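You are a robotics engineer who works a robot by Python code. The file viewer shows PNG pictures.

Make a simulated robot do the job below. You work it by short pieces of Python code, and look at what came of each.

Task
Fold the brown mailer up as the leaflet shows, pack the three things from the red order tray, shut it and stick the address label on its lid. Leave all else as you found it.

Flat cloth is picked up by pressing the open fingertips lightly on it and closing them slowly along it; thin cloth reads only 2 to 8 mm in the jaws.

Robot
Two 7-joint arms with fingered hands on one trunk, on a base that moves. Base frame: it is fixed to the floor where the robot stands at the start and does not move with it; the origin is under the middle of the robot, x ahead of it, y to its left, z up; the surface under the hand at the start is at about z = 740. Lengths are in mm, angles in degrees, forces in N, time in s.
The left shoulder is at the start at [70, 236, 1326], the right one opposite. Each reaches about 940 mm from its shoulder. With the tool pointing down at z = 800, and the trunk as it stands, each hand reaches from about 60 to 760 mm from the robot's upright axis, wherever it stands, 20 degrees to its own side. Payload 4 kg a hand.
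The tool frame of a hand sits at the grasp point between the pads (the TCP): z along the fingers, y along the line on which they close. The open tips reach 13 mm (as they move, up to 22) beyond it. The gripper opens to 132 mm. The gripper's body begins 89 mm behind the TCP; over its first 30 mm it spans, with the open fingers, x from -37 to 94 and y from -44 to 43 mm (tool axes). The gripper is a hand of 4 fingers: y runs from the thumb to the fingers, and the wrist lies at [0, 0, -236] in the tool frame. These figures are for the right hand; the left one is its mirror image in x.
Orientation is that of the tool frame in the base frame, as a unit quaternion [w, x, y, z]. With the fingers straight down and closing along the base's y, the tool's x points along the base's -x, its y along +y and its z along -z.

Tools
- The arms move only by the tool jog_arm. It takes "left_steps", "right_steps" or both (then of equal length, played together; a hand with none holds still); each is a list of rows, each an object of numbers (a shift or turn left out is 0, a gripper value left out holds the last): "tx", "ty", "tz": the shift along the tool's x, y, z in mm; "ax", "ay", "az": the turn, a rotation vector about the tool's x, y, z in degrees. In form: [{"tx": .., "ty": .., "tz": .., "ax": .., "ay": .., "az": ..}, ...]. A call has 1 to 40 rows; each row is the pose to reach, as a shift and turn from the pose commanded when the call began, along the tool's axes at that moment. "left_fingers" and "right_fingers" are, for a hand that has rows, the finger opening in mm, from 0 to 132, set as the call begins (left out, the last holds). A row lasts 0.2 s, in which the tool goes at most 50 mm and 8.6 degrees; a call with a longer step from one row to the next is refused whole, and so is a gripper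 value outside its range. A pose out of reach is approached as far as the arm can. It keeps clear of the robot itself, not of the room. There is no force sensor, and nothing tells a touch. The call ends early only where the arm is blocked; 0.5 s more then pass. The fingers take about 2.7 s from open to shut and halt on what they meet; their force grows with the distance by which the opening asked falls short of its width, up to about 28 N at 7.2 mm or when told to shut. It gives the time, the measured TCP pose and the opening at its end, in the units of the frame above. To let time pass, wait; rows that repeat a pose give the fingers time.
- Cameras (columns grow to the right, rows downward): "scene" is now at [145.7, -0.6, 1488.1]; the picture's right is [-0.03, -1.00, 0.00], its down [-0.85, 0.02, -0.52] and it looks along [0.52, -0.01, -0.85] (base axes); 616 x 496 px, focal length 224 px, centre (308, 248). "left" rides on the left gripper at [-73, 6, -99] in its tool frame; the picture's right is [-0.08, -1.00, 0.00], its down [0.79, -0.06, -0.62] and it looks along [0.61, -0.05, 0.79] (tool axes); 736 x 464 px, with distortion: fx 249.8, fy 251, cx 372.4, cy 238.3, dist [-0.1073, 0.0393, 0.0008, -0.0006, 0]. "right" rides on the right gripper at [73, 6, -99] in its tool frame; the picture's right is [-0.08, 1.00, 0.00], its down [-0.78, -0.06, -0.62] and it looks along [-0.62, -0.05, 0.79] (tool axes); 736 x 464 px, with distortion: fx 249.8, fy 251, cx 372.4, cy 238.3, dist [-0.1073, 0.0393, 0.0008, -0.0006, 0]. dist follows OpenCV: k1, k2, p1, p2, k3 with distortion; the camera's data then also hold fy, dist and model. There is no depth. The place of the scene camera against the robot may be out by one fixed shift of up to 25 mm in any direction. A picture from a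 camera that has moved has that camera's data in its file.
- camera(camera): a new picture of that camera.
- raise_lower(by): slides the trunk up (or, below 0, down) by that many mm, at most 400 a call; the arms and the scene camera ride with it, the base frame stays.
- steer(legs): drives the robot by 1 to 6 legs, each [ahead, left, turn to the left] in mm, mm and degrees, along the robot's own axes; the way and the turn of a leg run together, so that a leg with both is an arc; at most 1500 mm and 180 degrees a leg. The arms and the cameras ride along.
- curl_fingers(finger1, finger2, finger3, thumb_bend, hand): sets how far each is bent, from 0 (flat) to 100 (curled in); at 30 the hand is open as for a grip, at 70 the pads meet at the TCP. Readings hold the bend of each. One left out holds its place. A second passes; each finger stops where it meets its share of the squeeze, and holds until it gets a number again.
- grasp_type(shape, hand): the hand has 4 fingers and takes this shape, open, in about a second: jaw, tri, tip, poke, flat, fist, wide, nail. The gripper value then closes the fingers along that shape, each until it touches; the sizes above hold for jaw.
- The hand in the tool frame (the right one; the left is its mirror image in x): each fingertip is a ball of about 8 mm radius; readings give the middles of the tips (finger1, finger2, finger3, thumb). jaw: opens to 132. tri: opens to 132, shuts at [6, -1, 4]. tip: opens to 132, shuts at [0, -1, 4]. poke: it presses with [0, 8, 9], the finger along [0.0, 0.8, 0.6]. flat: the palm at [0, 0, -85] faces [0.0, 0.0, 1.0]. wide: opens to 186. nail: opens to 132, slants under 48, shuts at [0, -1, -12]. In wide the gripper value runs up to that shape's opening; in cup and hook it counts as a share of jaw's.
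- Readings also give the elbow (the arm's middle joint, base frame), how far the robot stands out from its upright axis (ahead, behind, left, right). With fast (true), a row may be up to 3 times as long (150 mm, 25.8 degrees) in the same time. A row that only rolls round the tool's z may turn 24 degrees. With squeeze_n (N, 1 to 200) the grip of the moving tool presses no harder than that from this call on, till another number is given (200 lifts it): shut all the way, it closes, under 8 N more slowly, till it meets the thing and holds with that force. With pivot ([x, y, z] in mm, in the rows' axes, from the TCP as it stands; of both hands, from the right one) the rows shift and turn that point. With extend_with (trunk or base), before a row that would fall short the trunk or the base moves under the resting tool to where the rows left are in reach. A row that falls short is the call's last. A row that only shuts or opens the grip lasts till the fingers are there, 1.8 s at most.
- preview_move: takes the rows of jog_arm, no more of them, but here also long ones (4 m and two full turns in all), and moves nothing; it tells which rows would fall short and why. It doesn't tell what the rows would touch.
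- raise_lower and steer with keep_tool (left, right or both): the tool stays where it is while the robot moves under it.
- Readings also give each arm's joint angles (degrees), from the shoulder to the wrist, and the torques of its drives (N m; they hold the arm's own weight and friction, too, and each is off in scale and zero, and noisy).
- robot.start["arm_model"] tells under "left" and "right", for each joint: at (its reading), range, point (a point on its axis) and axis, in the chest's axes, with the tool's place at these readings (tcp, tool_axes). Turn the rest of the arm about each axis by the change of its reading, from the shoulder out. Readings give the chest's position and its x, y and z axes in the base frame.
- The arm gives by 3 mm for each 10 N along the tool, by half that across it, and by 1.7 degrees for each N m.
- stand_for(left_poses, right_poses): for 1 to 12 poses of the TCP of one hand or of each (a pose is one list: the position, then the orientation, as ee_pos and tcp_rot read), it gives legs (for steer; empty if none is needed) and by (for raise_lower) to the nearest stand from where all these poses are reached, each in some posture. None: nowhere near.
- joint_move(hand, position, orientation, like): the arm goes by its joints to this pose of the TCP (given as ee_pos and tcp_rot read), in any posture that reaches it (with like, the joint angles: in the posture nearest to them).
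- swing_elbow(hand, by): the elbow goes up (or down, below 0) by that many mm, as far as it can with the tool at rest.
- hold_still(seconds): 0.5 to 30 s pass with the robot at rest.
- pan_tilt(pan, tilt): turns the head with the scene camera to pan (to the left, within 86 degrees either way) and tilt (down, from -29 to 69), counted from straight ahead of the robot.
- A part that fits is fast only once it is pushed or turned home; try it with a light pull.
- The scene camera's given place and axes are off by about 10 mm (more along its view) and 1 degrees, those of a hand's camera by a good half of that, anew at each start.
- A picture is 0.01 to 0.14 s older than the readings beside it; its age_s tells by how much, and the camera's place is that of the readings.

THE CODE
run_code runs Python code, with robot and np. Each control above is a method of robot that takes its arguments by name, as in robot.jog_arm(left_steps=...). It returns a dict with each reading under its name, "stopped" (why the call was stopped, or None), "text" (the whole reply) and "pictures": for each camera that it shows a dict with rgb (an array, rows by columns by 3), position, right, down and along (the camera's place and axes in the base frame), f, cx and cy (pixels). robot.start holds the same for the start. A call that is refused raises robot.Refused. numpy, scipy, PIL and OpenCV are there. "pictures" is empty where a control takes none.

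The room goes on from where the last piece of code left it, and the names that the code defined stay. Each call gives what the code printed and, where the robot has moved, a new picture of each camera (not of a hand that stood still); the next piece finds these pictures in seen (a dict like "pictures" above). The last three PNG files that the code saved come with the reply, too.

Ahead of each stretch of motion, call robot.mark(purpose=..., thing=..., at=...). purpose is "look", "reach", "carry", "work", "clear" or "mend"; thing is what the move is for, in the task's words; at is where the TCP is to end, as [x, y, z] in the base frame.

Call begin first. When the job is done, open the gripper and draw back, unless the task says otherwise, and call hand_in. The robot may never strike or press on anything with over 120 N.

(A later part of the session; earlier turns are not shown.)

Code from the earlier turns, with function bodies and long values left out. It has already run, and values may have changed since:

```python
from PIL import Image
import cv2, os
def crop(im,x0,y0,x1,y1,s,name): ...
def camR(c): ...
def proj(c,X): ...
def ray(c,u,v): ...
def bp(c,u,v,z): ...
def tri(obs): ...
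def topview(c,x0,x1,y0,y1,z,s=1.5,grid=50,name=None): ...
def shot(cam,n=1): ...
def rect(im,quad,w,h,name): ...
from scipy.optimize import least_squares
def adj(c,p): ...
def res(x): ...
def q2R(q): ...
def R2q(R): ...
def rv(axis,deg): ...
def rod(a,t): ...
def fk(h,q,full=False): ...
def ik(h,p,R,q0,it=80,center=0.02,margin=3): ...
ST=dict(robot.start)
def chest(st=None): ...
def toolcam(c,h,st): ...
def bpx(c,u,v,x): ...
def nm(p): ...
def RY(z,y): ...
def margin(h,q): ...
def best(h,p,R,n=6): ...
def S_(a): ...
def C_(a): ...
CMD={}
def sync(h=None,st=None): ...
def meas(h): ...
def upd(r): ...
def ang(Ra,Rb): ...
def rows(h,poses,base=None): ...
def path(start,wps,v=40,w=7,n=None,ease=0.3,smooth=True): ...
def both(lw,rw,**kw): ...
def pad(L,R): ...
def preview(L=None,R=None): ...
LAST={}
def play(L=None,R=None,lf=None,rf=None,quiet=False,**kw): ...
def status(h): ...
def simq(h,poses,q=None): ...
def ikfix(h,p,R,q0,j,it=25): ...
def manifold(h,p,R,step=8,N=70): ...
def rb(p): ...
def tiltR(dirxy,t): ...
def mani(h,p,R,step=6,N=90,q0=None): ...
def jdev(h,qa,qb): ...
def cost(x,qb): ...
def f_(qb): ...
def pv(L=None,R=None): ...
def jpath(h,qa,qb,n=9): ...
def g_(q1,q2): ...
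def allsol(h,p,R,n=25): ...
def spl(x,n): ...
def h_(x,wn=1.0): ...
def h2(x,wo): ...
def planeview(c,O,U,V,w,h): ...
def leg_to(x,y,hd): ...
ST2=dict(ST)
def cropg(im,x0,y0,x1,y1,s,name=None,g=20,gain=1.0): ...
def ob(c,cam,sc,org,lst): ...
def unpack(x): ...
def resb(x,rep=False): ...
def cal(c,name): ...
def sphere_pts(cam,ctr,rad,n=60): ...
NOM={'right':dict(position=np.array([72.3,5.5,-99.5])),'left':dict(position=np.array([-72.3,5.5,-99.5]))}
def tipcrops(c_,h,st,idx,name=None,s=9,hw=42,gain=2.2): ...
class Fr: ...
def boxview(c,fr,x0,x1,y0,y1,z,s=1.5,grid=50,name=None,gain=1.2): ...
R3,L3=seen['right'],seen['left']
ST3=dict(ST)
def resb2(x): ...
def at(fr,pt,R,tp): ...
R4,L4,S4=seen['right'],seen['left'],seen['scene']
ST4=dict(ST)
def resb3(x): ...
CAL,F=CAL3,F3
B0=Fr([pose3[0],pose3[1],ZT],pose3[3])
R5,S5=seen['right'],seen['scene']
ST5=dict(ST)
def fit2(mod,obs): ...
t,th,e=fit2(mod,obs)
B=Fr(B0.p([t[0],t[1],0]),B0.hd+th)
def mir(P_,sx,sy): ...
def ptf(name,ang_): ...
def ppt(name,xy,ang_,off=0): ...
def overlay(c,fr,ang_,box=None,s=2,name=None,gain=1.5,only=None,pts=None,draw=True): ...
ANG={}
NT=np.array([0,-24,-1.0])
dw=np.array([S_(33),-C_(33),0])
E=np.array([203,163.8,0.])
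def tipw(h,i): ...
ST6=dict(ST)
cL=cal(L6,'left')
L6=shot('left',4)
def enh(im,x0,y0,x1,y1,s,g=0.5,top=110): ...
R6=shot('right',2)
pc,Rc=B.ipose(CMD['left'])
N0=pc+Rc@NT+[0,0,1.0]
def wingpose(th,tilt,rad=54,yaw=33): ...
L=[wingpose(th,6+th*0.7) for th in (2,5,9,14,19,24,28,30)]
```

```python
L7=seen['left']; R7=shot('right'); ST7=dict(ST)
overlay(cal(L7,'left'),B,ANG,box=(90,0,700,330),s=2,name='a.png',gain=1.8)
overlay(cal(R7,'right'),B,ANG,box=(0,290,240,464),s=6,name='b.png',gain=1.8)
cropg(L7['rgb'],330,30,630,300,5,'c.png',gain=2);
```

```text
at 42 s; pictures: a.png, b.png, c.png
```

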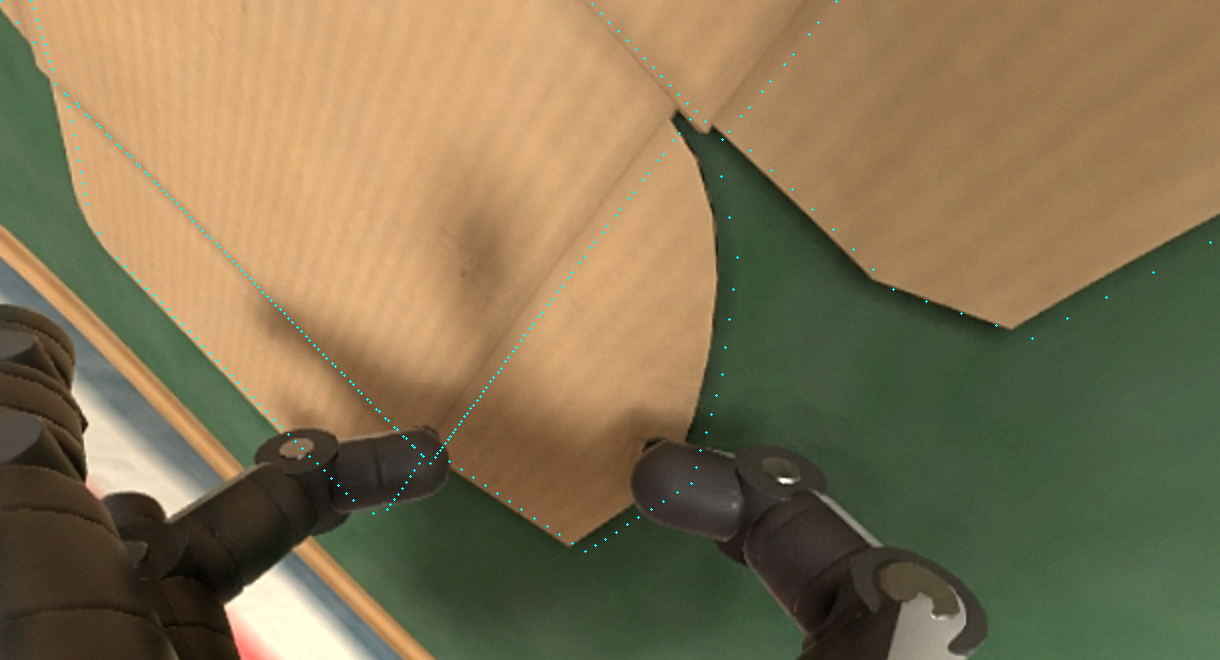

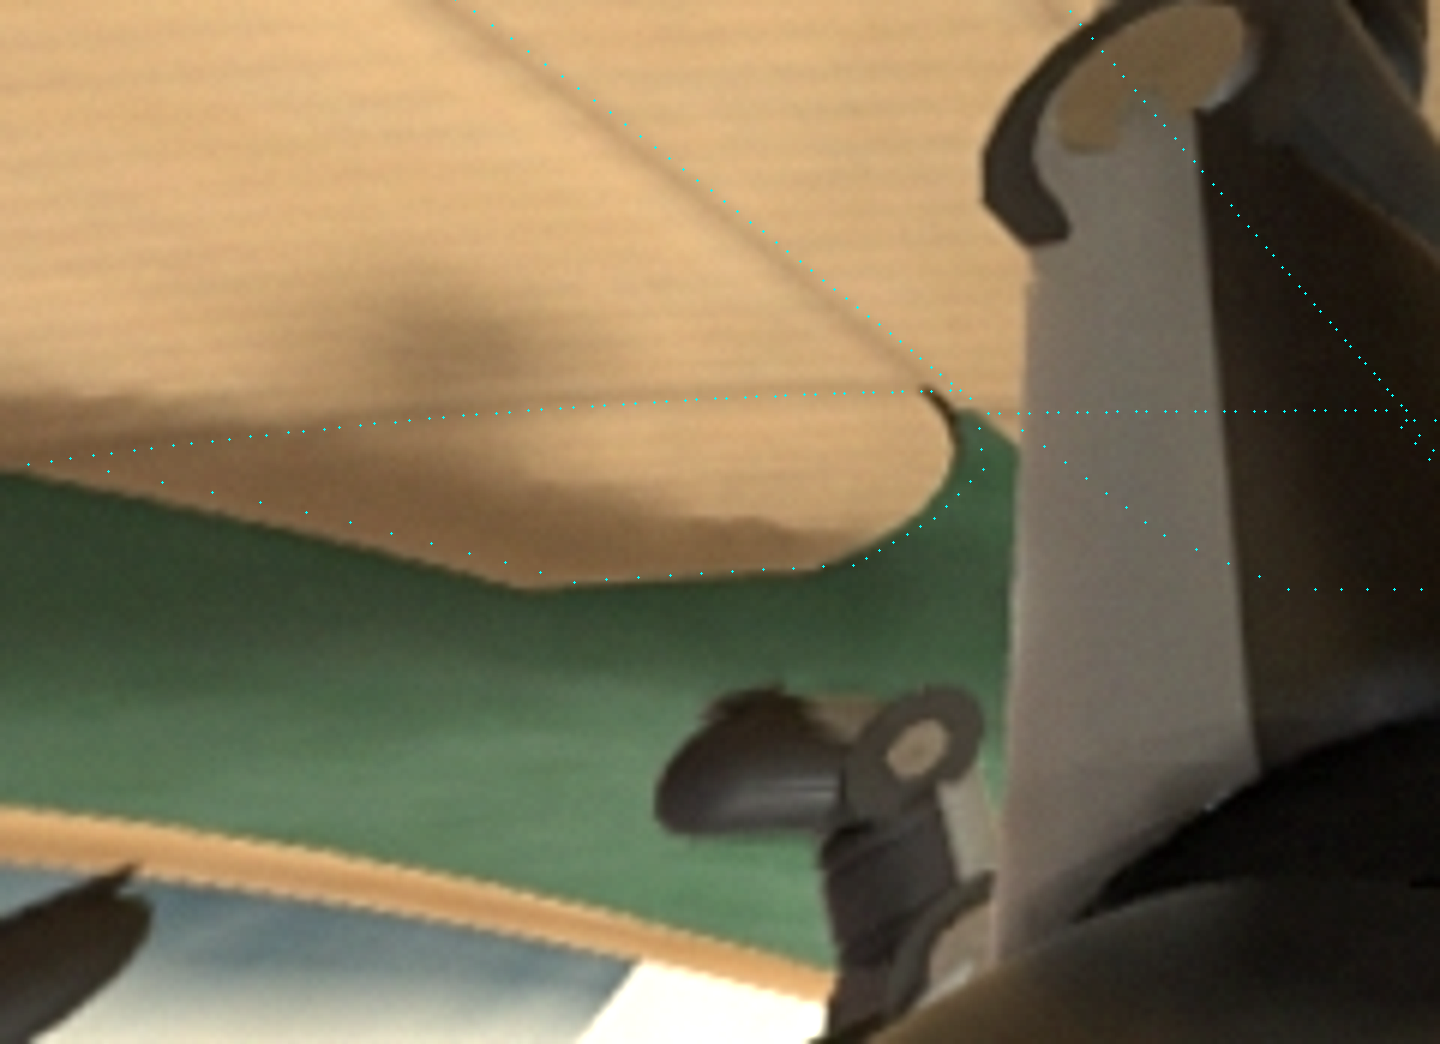

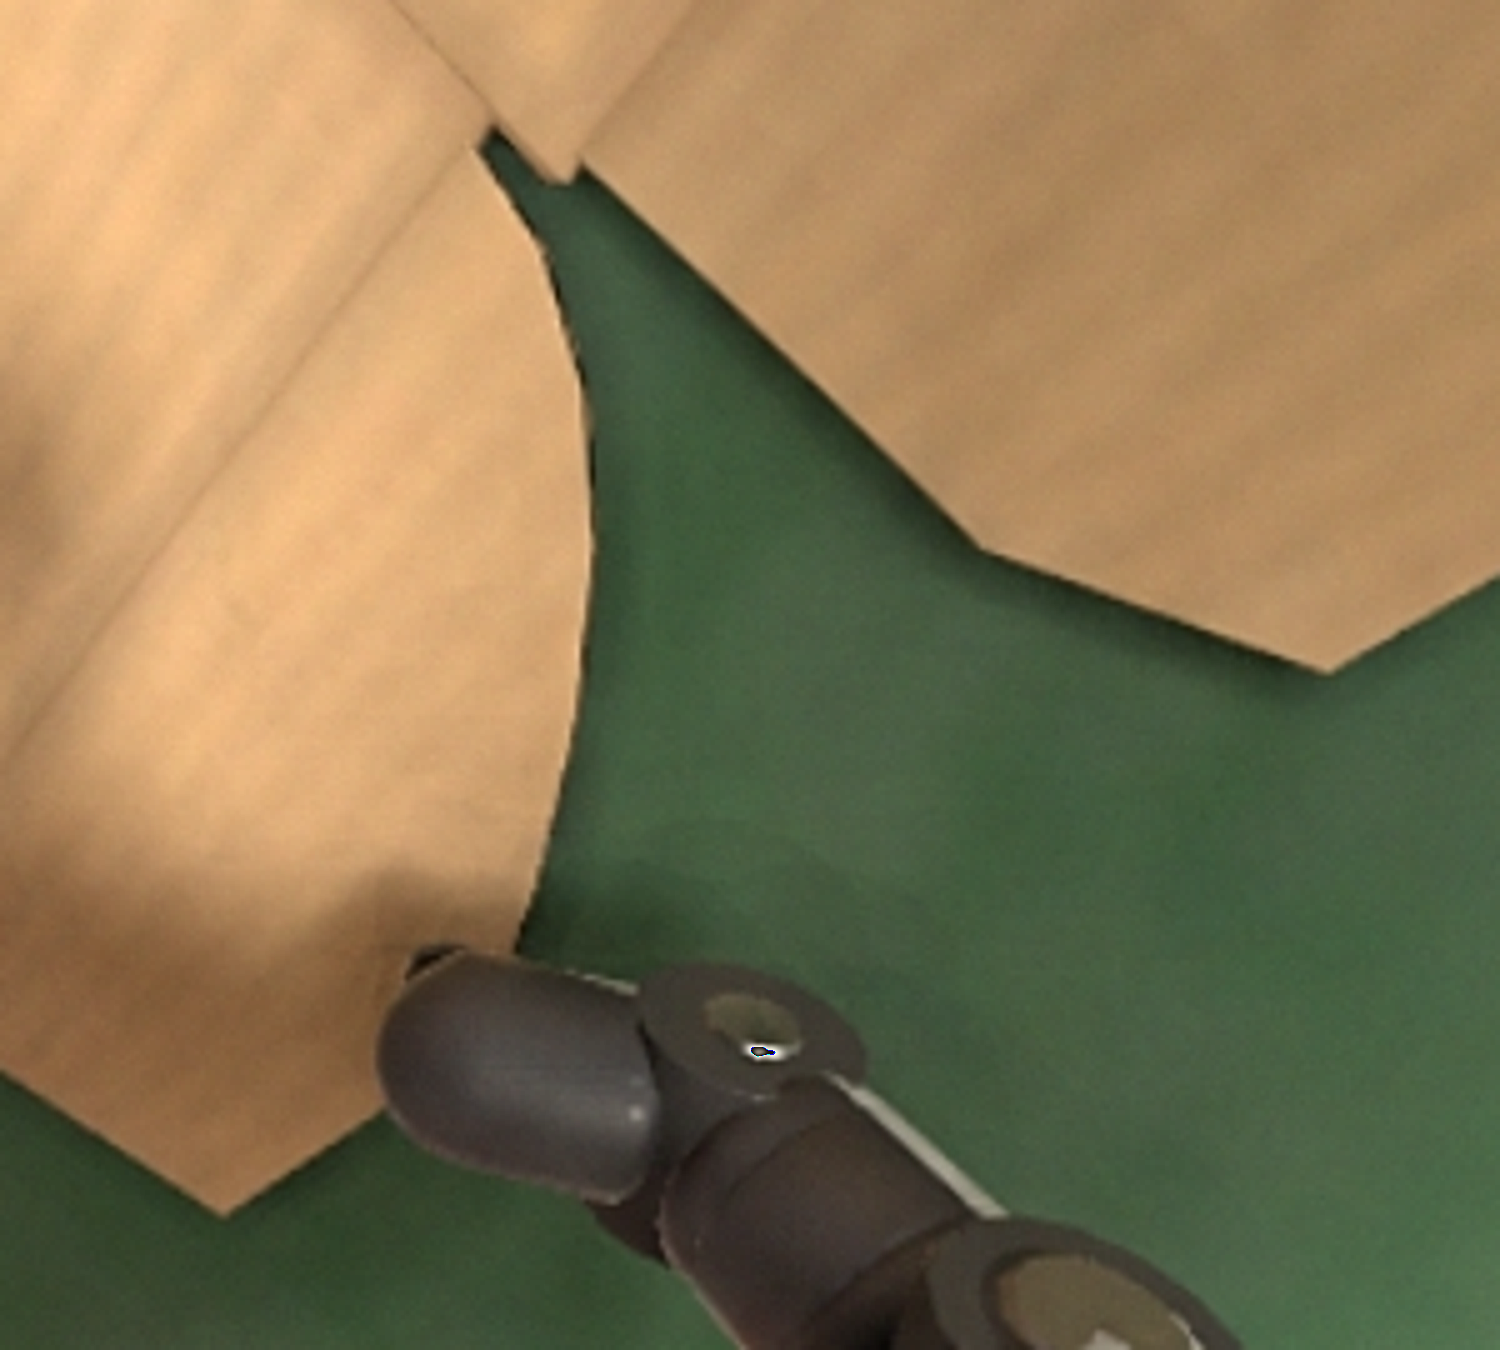

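```python
def fitbox(obs,fr,ang0,free=(),fitpose=True,fitz=False,sig=0.5,verbose=True):
    """obs: (camera, panel, flat xy, pixel)"""
    def mk(x):
        f=Fr(fr.p([x[0],x[1],x[3]]),fr.hd+x[2]); a=dict(ang0)
        for k,v in zip(free,x[4:]): a[k]=v
        return f,a
    def rs(x):
        f,a=mk(x); r=[]
        for c_,pn,xy,uv in obs: r+=list((proj(c_,f.p(ppt(pn,xy,a,0.85)))-uv)/sig)
        return np.r_[r,x[:3]/(30 if fitpose else 0.01),x[3]/(5 if fitz else 0.01),[(v-ang0.get(k,0))/60 for k,v in zip(free,x[4:])]]
    s_=least_squares(rs,np.r_[0,0,0,0,[ang0.get(k,0) for k in free]],loss='soft_l1'); f,a=mk(s_.x)
    if verbose: print('shift',s_.x[:4].round(2).tolist(),{k:round(float(a[k]),1) for k in free},'res',(rs(s_.x)[:2*len(obs)]*sig).round(1))
    return f,a
def px(uv,s,org=(0,0)): return np.array(uv,float)/s+org
c6=cal(L6,'left'); c7=cal(L7,'left'); r7=cal(R7,'right')
o6=[(c6,'earBL',(134.4,188),px((1174,308),2)),(c6,'earBL',(147,163),px((1033,268),2)),(c6,'earBL',(150,116.5),px((833,86),2)),(c6,'wingL',(153.7,108.2),px((773,74),2)),(c6,'wingL',(272.8,173.4),px((692,613),2)),(c6,'wingL',(217.9,173.6),px((812,520),2))]
f6,a6=fitbox(o6,B,{},['wingL'],fitz=True); print(B.inv(f6.p([203,164,0])))
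o7=[(c7,'earBL',(134.4,188),px((1329,673),5,(330,30))),(c7,'earBL',(147,163),px((981,548),5,(330,30))),(c7,'earBL',(150,116.5),px((583,162),5,(330,30))),(c7,'wingL',(153.7,108.2),px((478,148),5,(330,30))),(c7,'wingL',(272.8,173.4),px((225,1218),5,(330,30))),(c7,'lid',(302,-108),px((38,66),2,(90,0)))]
f7,a7=fitbox(o7,B,{},['wingL'],fitz=True); print(B.inv(f7.p([203,164,0])))
o7r=[(r7,'wingL',(272.8,173.4),px((520,590),6,(0,290))),(r7,'wingL',(217.9,173.6),px((820,570),6,(0,290))),(r7,'wingL',(153.7,108.2),px((920,388),6,(0,290)))]
f7,a7=fitbox(o7+o7r,B,{},['wingL'],fitz=True); print(B.inv(f7.p([203,164,0])))
cropg(R7['rgb'],90,385,190,445,14,'a.png',gain=2.5)
cropg(R7['rgb'],0,420,60,464,20,'b.png',gain=2.5);
```

```text
shift [1.26, -4.18, -0.01, -0.11] {'wingL': -0.2} res [-0.8  0.1  0.2  0.8 -1.3 -0.   0.3 -2.5  0.5  1.   0.3 -0.5]
[204.3 159.8  -0.1]
shift [0.4, -3.52, -0.43, 0.04] {'wingL': 1.3} res [-1.  -0.1  0.2  0.2  0.1  0.3  1.4 -3.4 -0.1 -0.1 -0.7  0.8]
[204.6 158.9   0. ]
shift [0.44, -3.63, -0.41, 0.39] {'wingL': 1.2} res [-0.7 -0.1  0.2  0.2 -0.1  0.2  1.1 -3.6 -0.3  0.1 -1.3  0.8  0.9 -0.1 -0.7  0.1  0.9 -0. ]
[204.6 158.9   0.4]
at 42 s; pictures: a.png, b.png
```

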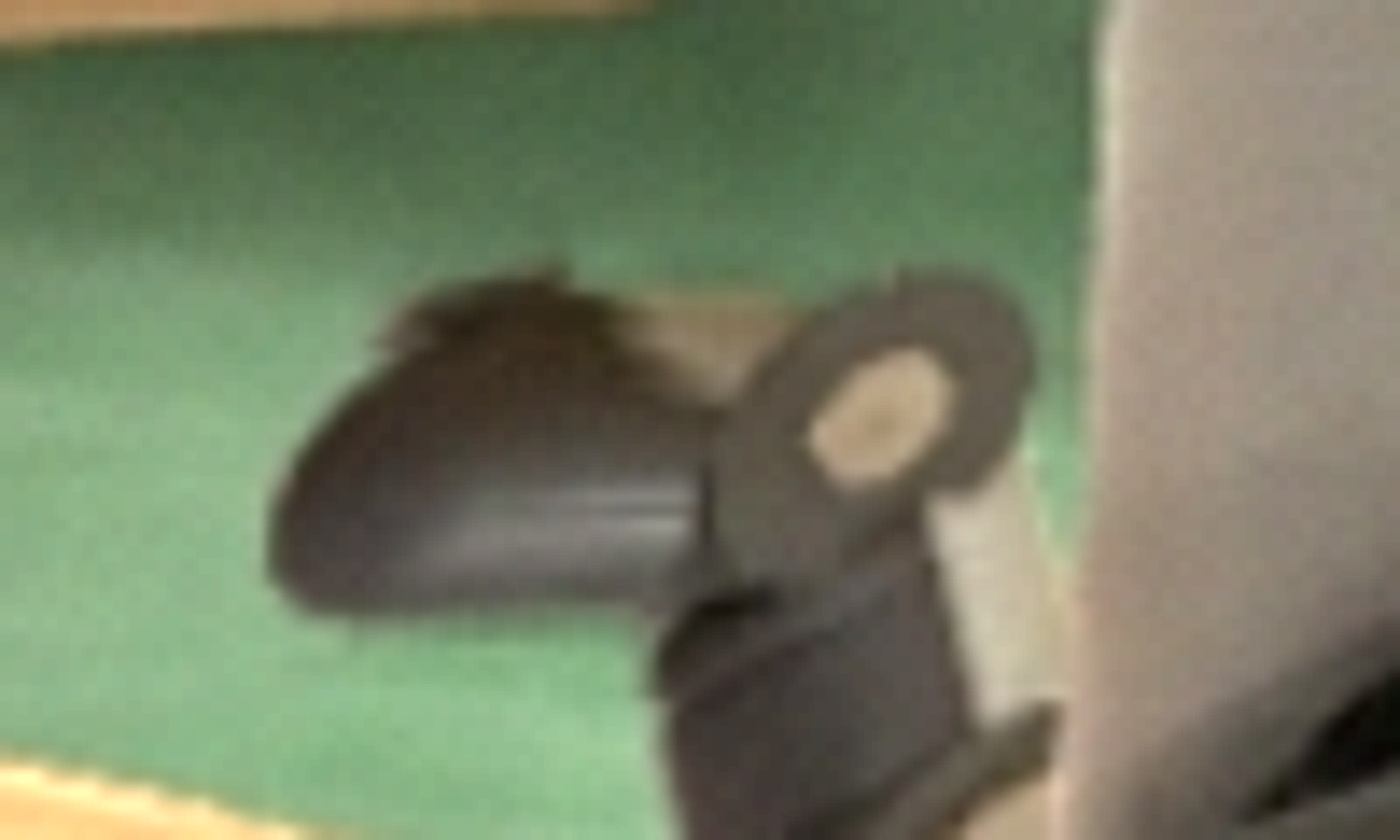

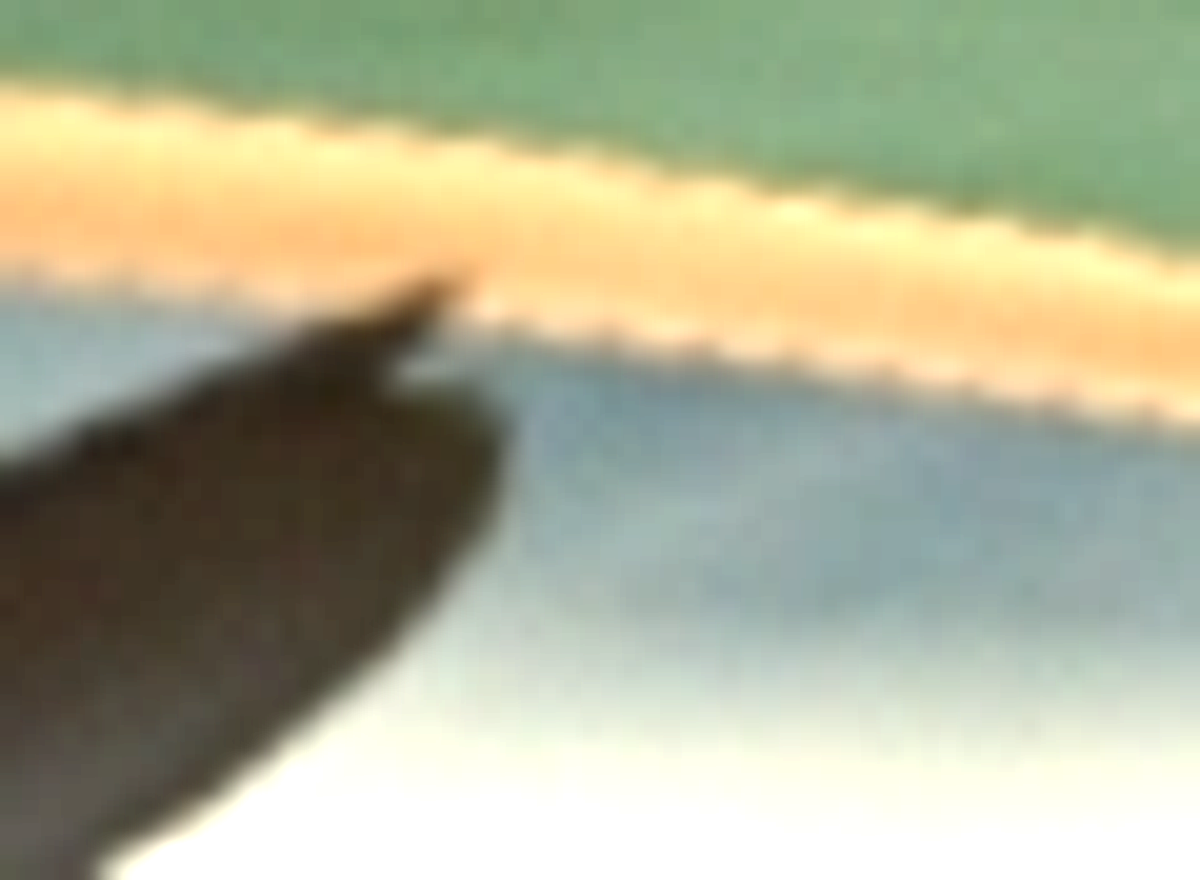

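```python
B1b=Fr(B0.p([t[0],t[1],0]),B0.hd+th) if False else B
v1=boxview(cal(R5,'right'),B,15,70,-125,-100,1.7,s=16,grid=5,gain=3.0)
v2=boxview(cal(R3,'right'),B0,-70,-15,-125,-100,1.7,s=16,grid=5,gain=2.2)
v3=boxview(cal(R4,'right'),Fr(B0.p([-14.5,0,0]),B0.hd-2),15,70,-125,-100,1.7,s=16,grid=5,gain=3.0)
Image.fromarray(np.hstack([v1,v2,v3])).save('a.png')
print(B.inv(cal(R5,'right')['position']),B0.inv(cal(R3,'right')['position']),Fr(B0.p([-14.5,0,0]),B0.hd-2).inv(cal(R4,'right')['position']))
def tipov(c_,h,st,i,rad,s=10,hw=40,top=110):
    ct=toolcam(c_,h,st); ct['position']=NOM[h]['position']; ct=adj(ct,CAL[h]); ctr=np.array(st[h+'_fingertips'][i],float); u,v=proj(ct,ctr); x0_,y0_=int(u)-hw,int(v)-hw
    im=enh(c_['rgb'],x0_,y0_,x0_+2*hw,y0_+2*hw,s,top=top).copy()
    for q in (proj(ct,sphere_pts(ct,ctr,rad))-[x0_,y0_])*s: cv2.circle(im,(int(q[0]),int(q[1])),2,(255,0,0),-1)
    return im
Image.fromarray(np.hstack([tipov(L7,'left',ST7,3,9),tipov(L7,'left',ST7,1,8)])).save('b.png')
```

```text
[ -74.4 -111.2  115.3] [   4.5 -122.   118.9] [-110.8 -124.   119.2]
at 42 s; pictures: a.png, b.png
```

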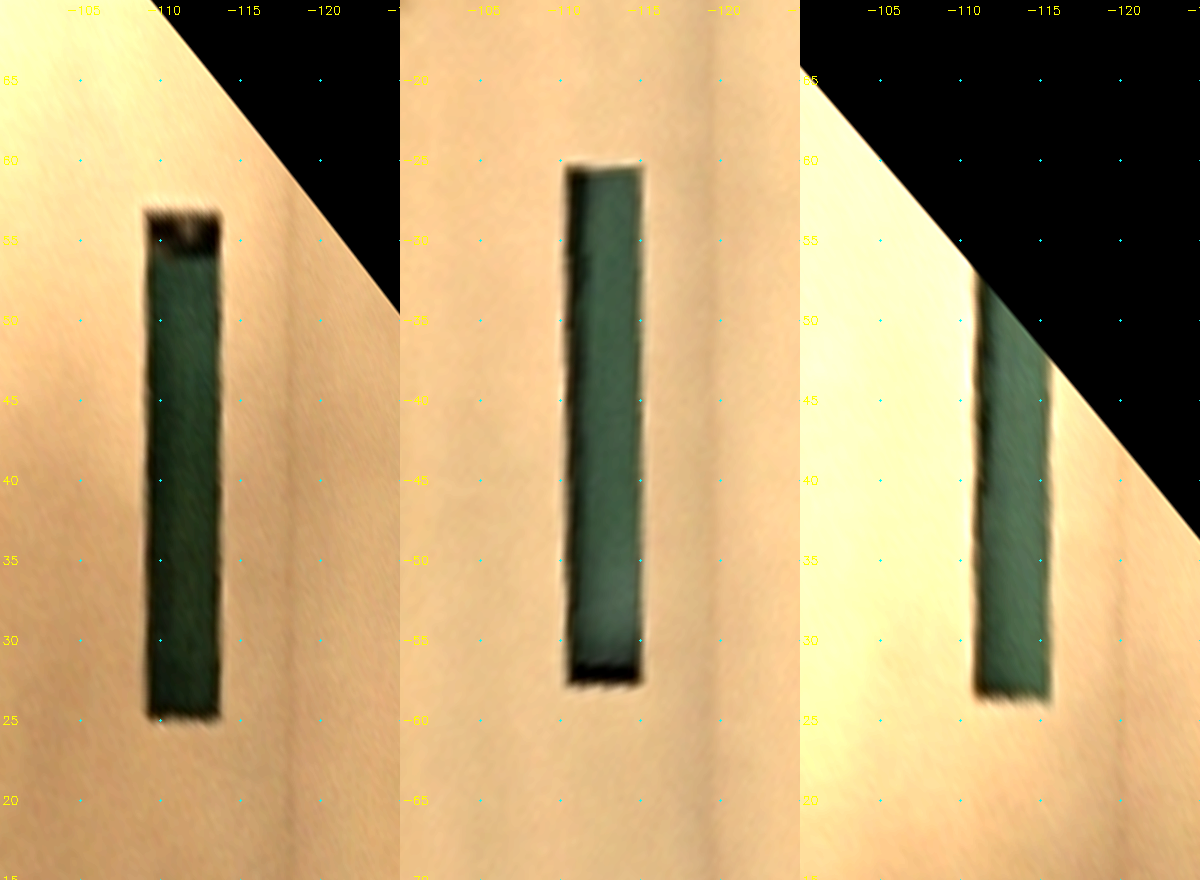

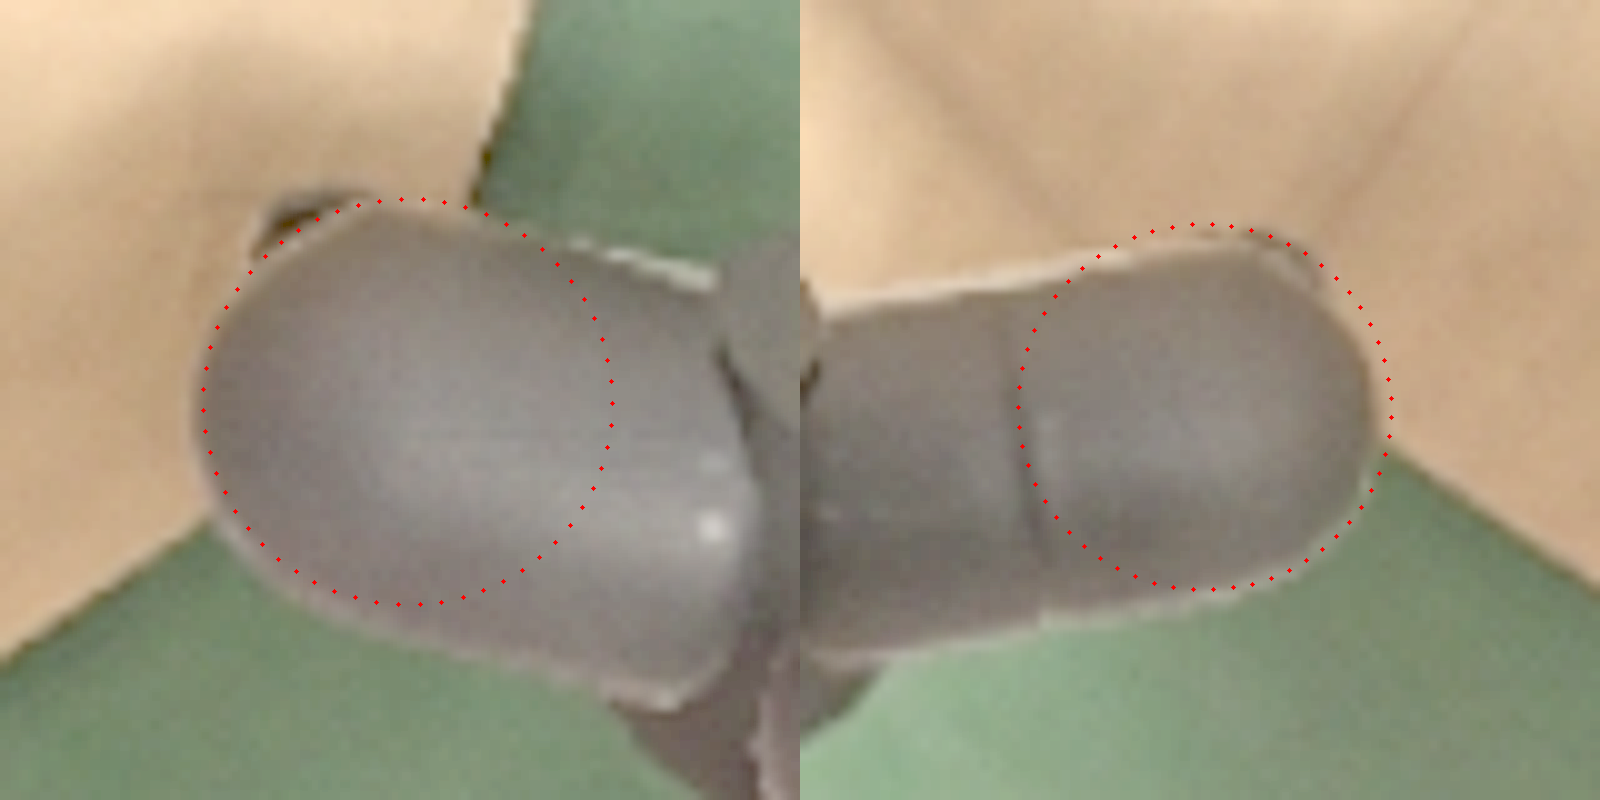

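```python
free=[('left',robot.start),('right',robot.start),('left',ST2),('right',ST2),('left',ST3),('left',ST4),('left',ST7)]
def greg(h,q):
    p,Rm,ps,ax=fk(h,q,True); P_=[(2,ps[3]),(3,ps[4]),(4,ps[5]),(6,p)]; out=np.zeros((7,4))
    for k,(j,pt) in enumerate(P_):
        for i in range(j+1): out[i,k]=ax[i]@np.cross((pt-ps[i])/1000,[0,0,9.81])
    return out
A_=np.vstack([greg(h,st[h+'_joint angles']) for h,st in free]); b_=np.concatenate([st[h+'_joint torques'] for h,st in free])
GM=np.linalg.lstsq(A_,b_,rcond=None)[0]; print(GM.round(2).tolist()); print((b_-A_@GM).reshape(-1,7))
def force(h,st=None,tp=(0,0,10)):
    st=st or ST; q=st[h+'_joint angles']; p,Rm,ps,ax=fk(h,q,True); e=np.array(st[h+'_joint torques'])-greg(h,q)@GM
    J=np.cross(ax,(p+Rm@tp-ps)/1000); W=np.array([1,1,1,1,3,3,3.])
    return -np.linalg.lstsq(J*W[:,None],e*W,rcond=None)[0],e
for n_,h,st in [('L6','left',ST6),('L7','left',ST7),('R3','right',ST3),('R4','right',ST4),('R5','right',ST5),('R6','right',ST6),('R7','right',ST7)]: print(n_,*force(h,st))
```

```text
[2.69, 3.03, -0.49, 0.15]
[[ 0.6  0.8  0.1 -0.3 -0.5 -0.1 -0. ]
 [-0.3 -0.2  1.1 -0.1 -0.2  0.1  0.1]
 [-1.1  1.   0.4 -0.1  0.5  0.2 -0. ]
 [-0.3  1.   1.4  0.2 -0.1 -0.   0.2]
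 [-1.   1.2  0.3  0.1 -0.2 -0.1  0. ]
 [-0.8  1.   0.5  0.2 -0.1 -0.   0.1]
 [ 0.   0.2  0.7 -0.1  0.4  0.3 -0.1]]
L6 [0.2 1.7 0.3] [-0.3 -1.2  0.4  0.4  0.3  0.4  0. ]
L7 [-0.6  0.6 -0.3] [ 0.   0.2  0.7 -0.1  0.4  0.3 -0.1]
R3 [-1.8 -1.2 12.4] [-5.3  0.7 -0.8 -0.   0.5 -0.3  0.1]
R4 [5.2 0.4 9.6] [-6.6 -0.3 -2.6  1.1 -0.4  1.4  0.2]
R5 [ 3.  -0.4  6.6] [-5.   0.   0.   0.5 -0.1  0.6  0.2]
R6 [ 2.  -0.2  5.8] [-4.2  0.6  0.   0.8 -0.1  0.2 -0.1]
R7 [ 1.6 -0.8  5.6] [-4.1  0.2  0.5  1.1  0.   0.   0. ]
at 42 s; pictures: none, as the robot has not moved
```

```python
def tipw_(st,h,i): return np.array(st[h+'_ee_pos'])+q2R(st[h+'_tcp_rot'])@np.array(st[h+'_fingertips'][i])
def ballov(cam,st,h,box,s,top=150):
    im=enh(cam['rgb'],*box,s,top=top,g=0.7).copy()
    for i,rad in ((3,9.5),(1,7.8)):
        for q in (proj(cam,sphere_pts(cam,tipw_(st,h,i),rad))-box[:2])*s: cv2.circle(im,(int(q[0]),int(q[1])),2,(255,0,0),-1)
    return im
Image.fromarray(ballov(cal(R6,'right'),ST6,'left',(50,345,180,415),12)).save('a.png')
Image.fromarray(ballov(cal(R7,'right'),ST7,'left',(0,380,170,464),9)).save('b.png')
print(B.inv(cal(L6,'left')['position']),B.inv(cal(R6,'right')['position']))
```

```text
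[156.4 112.   96.6] [ -75.2 -112.4  114.8]
at 42 s; pictures: a.png, b.png
```

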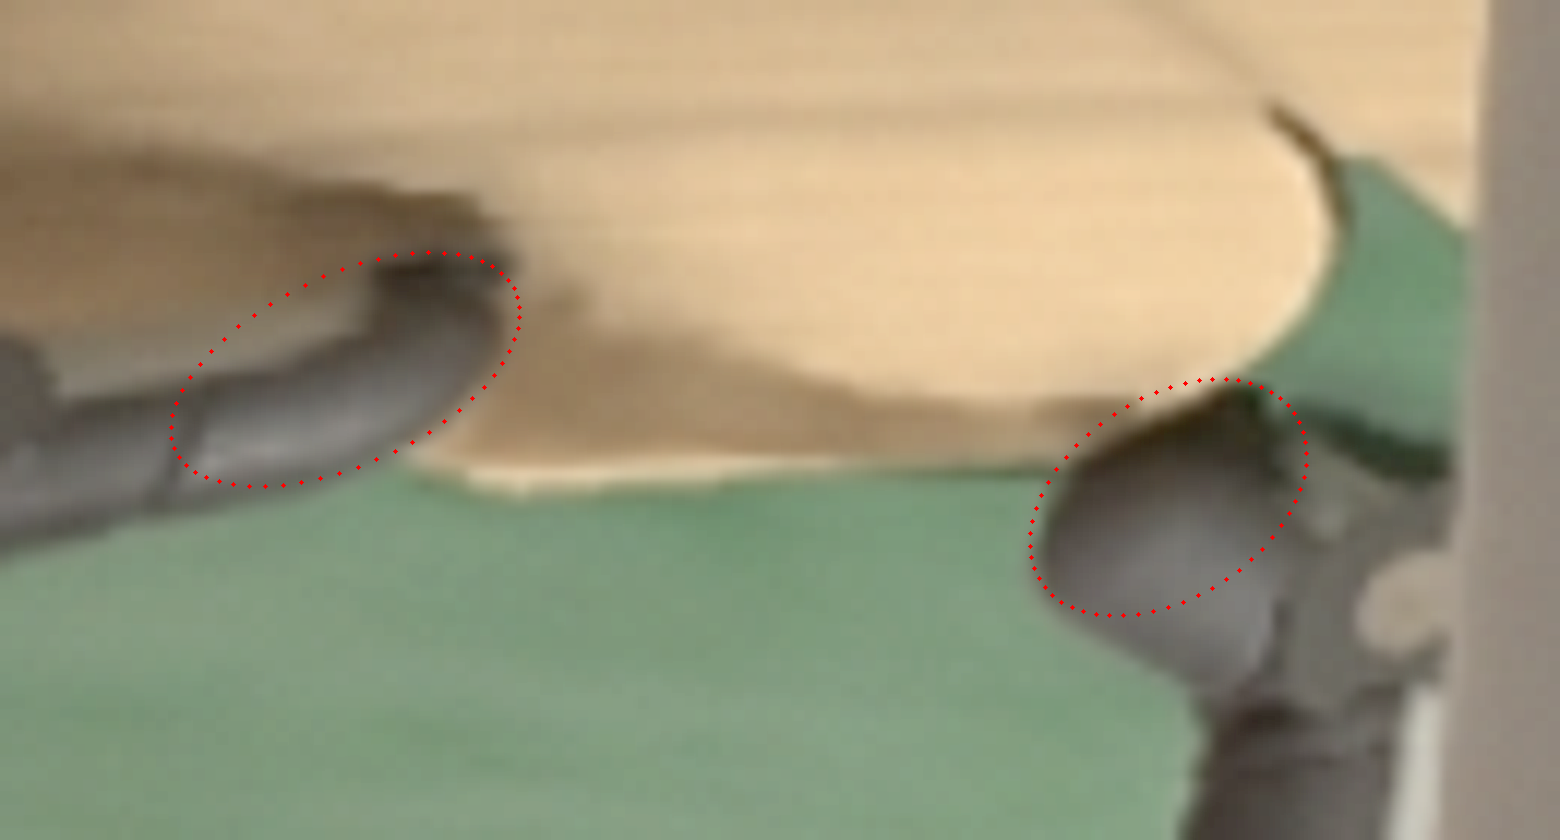

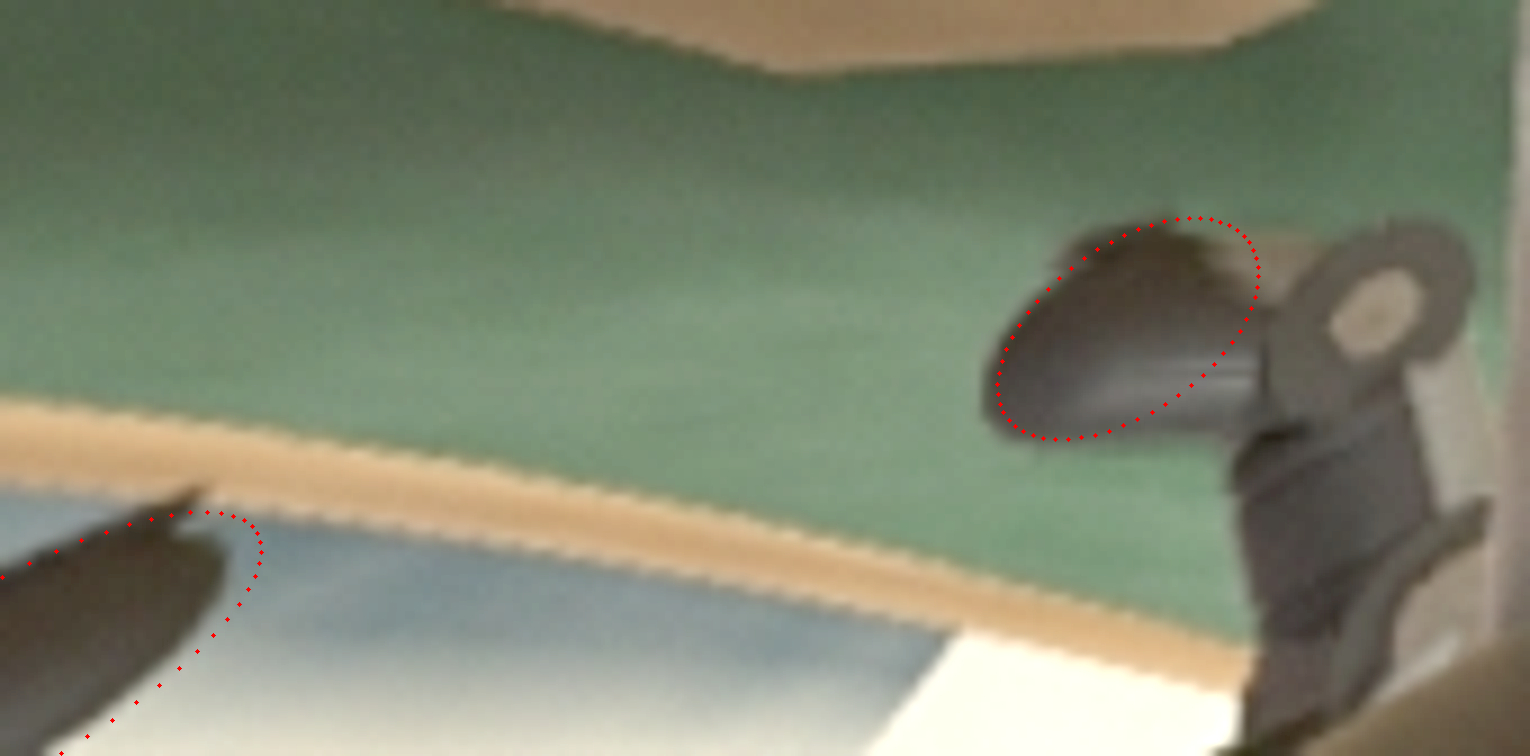

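```python
B=Fr([*f7.o[:2],740.6],f7.hd); HZ=1.3
NT=np.array([0,-25.5,0.0])
robot.mark(purpose='mend',thing='brown mailer',at=meas('left')[0].round().tolist())
r=upd(robot.raise_lower(by=-70,keep_tool='both'))
status('left'); status('right'); print(force('right'),force('left'),ST['chest position'])
```

```text
left pos [ 691.1 -356.8  779.4] err [-0.8  0.3  2.1] rot err [-0.1  0.1 -0.1] w 39.3 q [ 73.  31. -97.  69. -45.   4.  65.]
right pos [ 372.9 -432.8  754.3] err [ 1.  -0.2  2. ] rot err [0.1 0.2 0.3] w 131.9 q [  84.   10. -119.  107.  -62.  -15.    8.]
(array([-0.7, -0.6,  6.8]), array([-2.2, -0.2, -1. , -0.3,  0. , -0.3,  0.2])) (array([-1.3,  1. ,  0.5]), array([-0.1,  0.1,  0.5, -0.5,  0.6,  0.2, -0.1])) [19.7, -321.7, 1256.7]
at 44 s; pictures: scene
```

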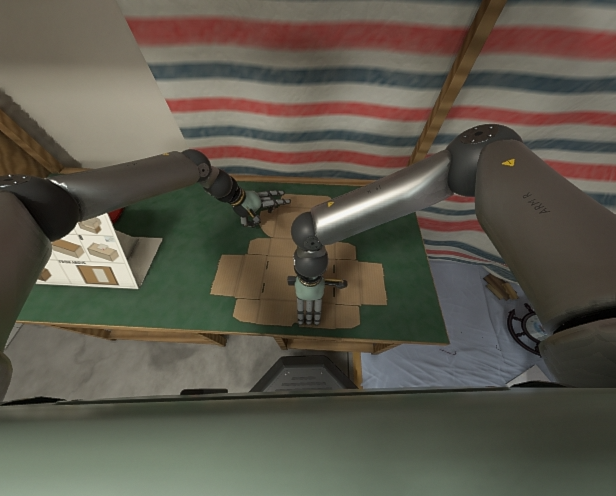

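```python
RLw=tiltR(dw,9); ZN=-4.5
L=path(CMD['left'],[at(B,E-dw*10+[0,0,12],tiltR(dw,13),NT),at(B,E-dw*7+[0,0,ZN],RLw,NT)],v=[9,5],ease=0.3)
p0,R0_=CMD['right']; R=path(CMD['right'],[(p0+[0,0,-2.5],R0_)],n=len(L))
print(len(L),pv(L,R))
robot.mark(purpose='mend',thing='brown mailer',at=L[-1][0].round().tolist())
r=play(L,R); print(force('right'),force('left'),ST['left_fingertips'],B.inv(tipw('left',3)))
```

```text
8 every row is in reach
left pos [ 691.  -349.9  741.3] err [-0.9 -1.7  1.2] rot err [-0.1  0.5 -0.1] w 39.3 q [  76.   14. -105.   47.  -59.    6.   64.]
right pos [ 372.5 -434.2  754.4] err [ 0.6 -1.6  4.6] rot err [0.1 0.1 0.4] w 131.9 q [  83.   10. -119.  107.  -62.  -15.    7.]
(array([-0.6,  0.1, 13. ]), array([-4.3,  0.7, -2.5, -1.4, -0.1, -0.1, -0. ])) (array([ 0.9, -0.2, -0.9]), array([ 0.1, -0.1, -0.1, -0. , -0.2,  0.1,  0. ])) [[-23.8, 101.0, -12.6], [-0.2, 27.0, -11.0], [23.0, 102.0, -12.6], [-0.4, -30.3, -11.9]] [195.  173.2   7.7]
at 46 s; pictures: scene, left
```

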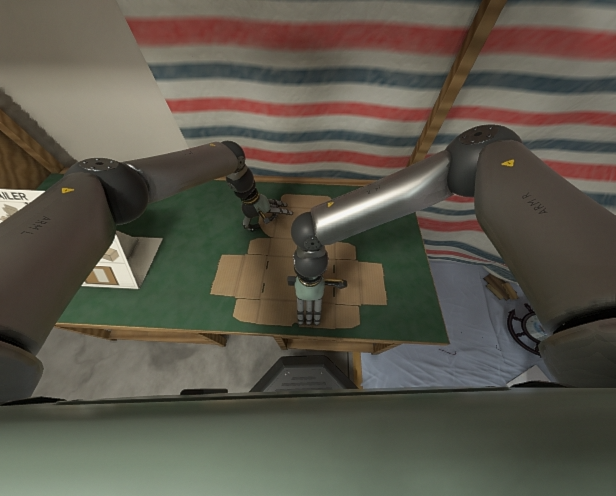

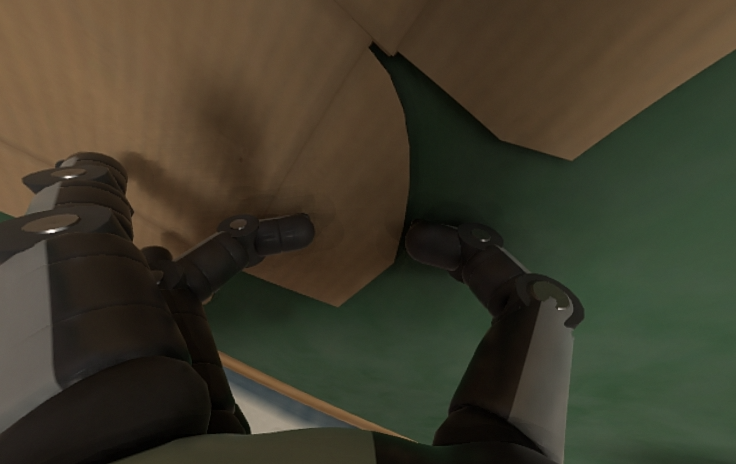

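```python
L8=shot('left',3); R8=shot('right',3); ST8=dict(ST)
Image.fromarray(enh(L8['rgb'],350,160,520,300,8,top=70)).save('a.png')
Image.fromarray(ballov(cal(R8,'right'),ST8,'left',(50,345,180,415),12,top=110)).save('b.png')
overlay(cal(L8,'left'),B,ANG,box=(200,0,736,330),s=3,name='c.png',gain=2.2);
```

```text
at 46 s; pictures: a.png, b.png, c.png
```

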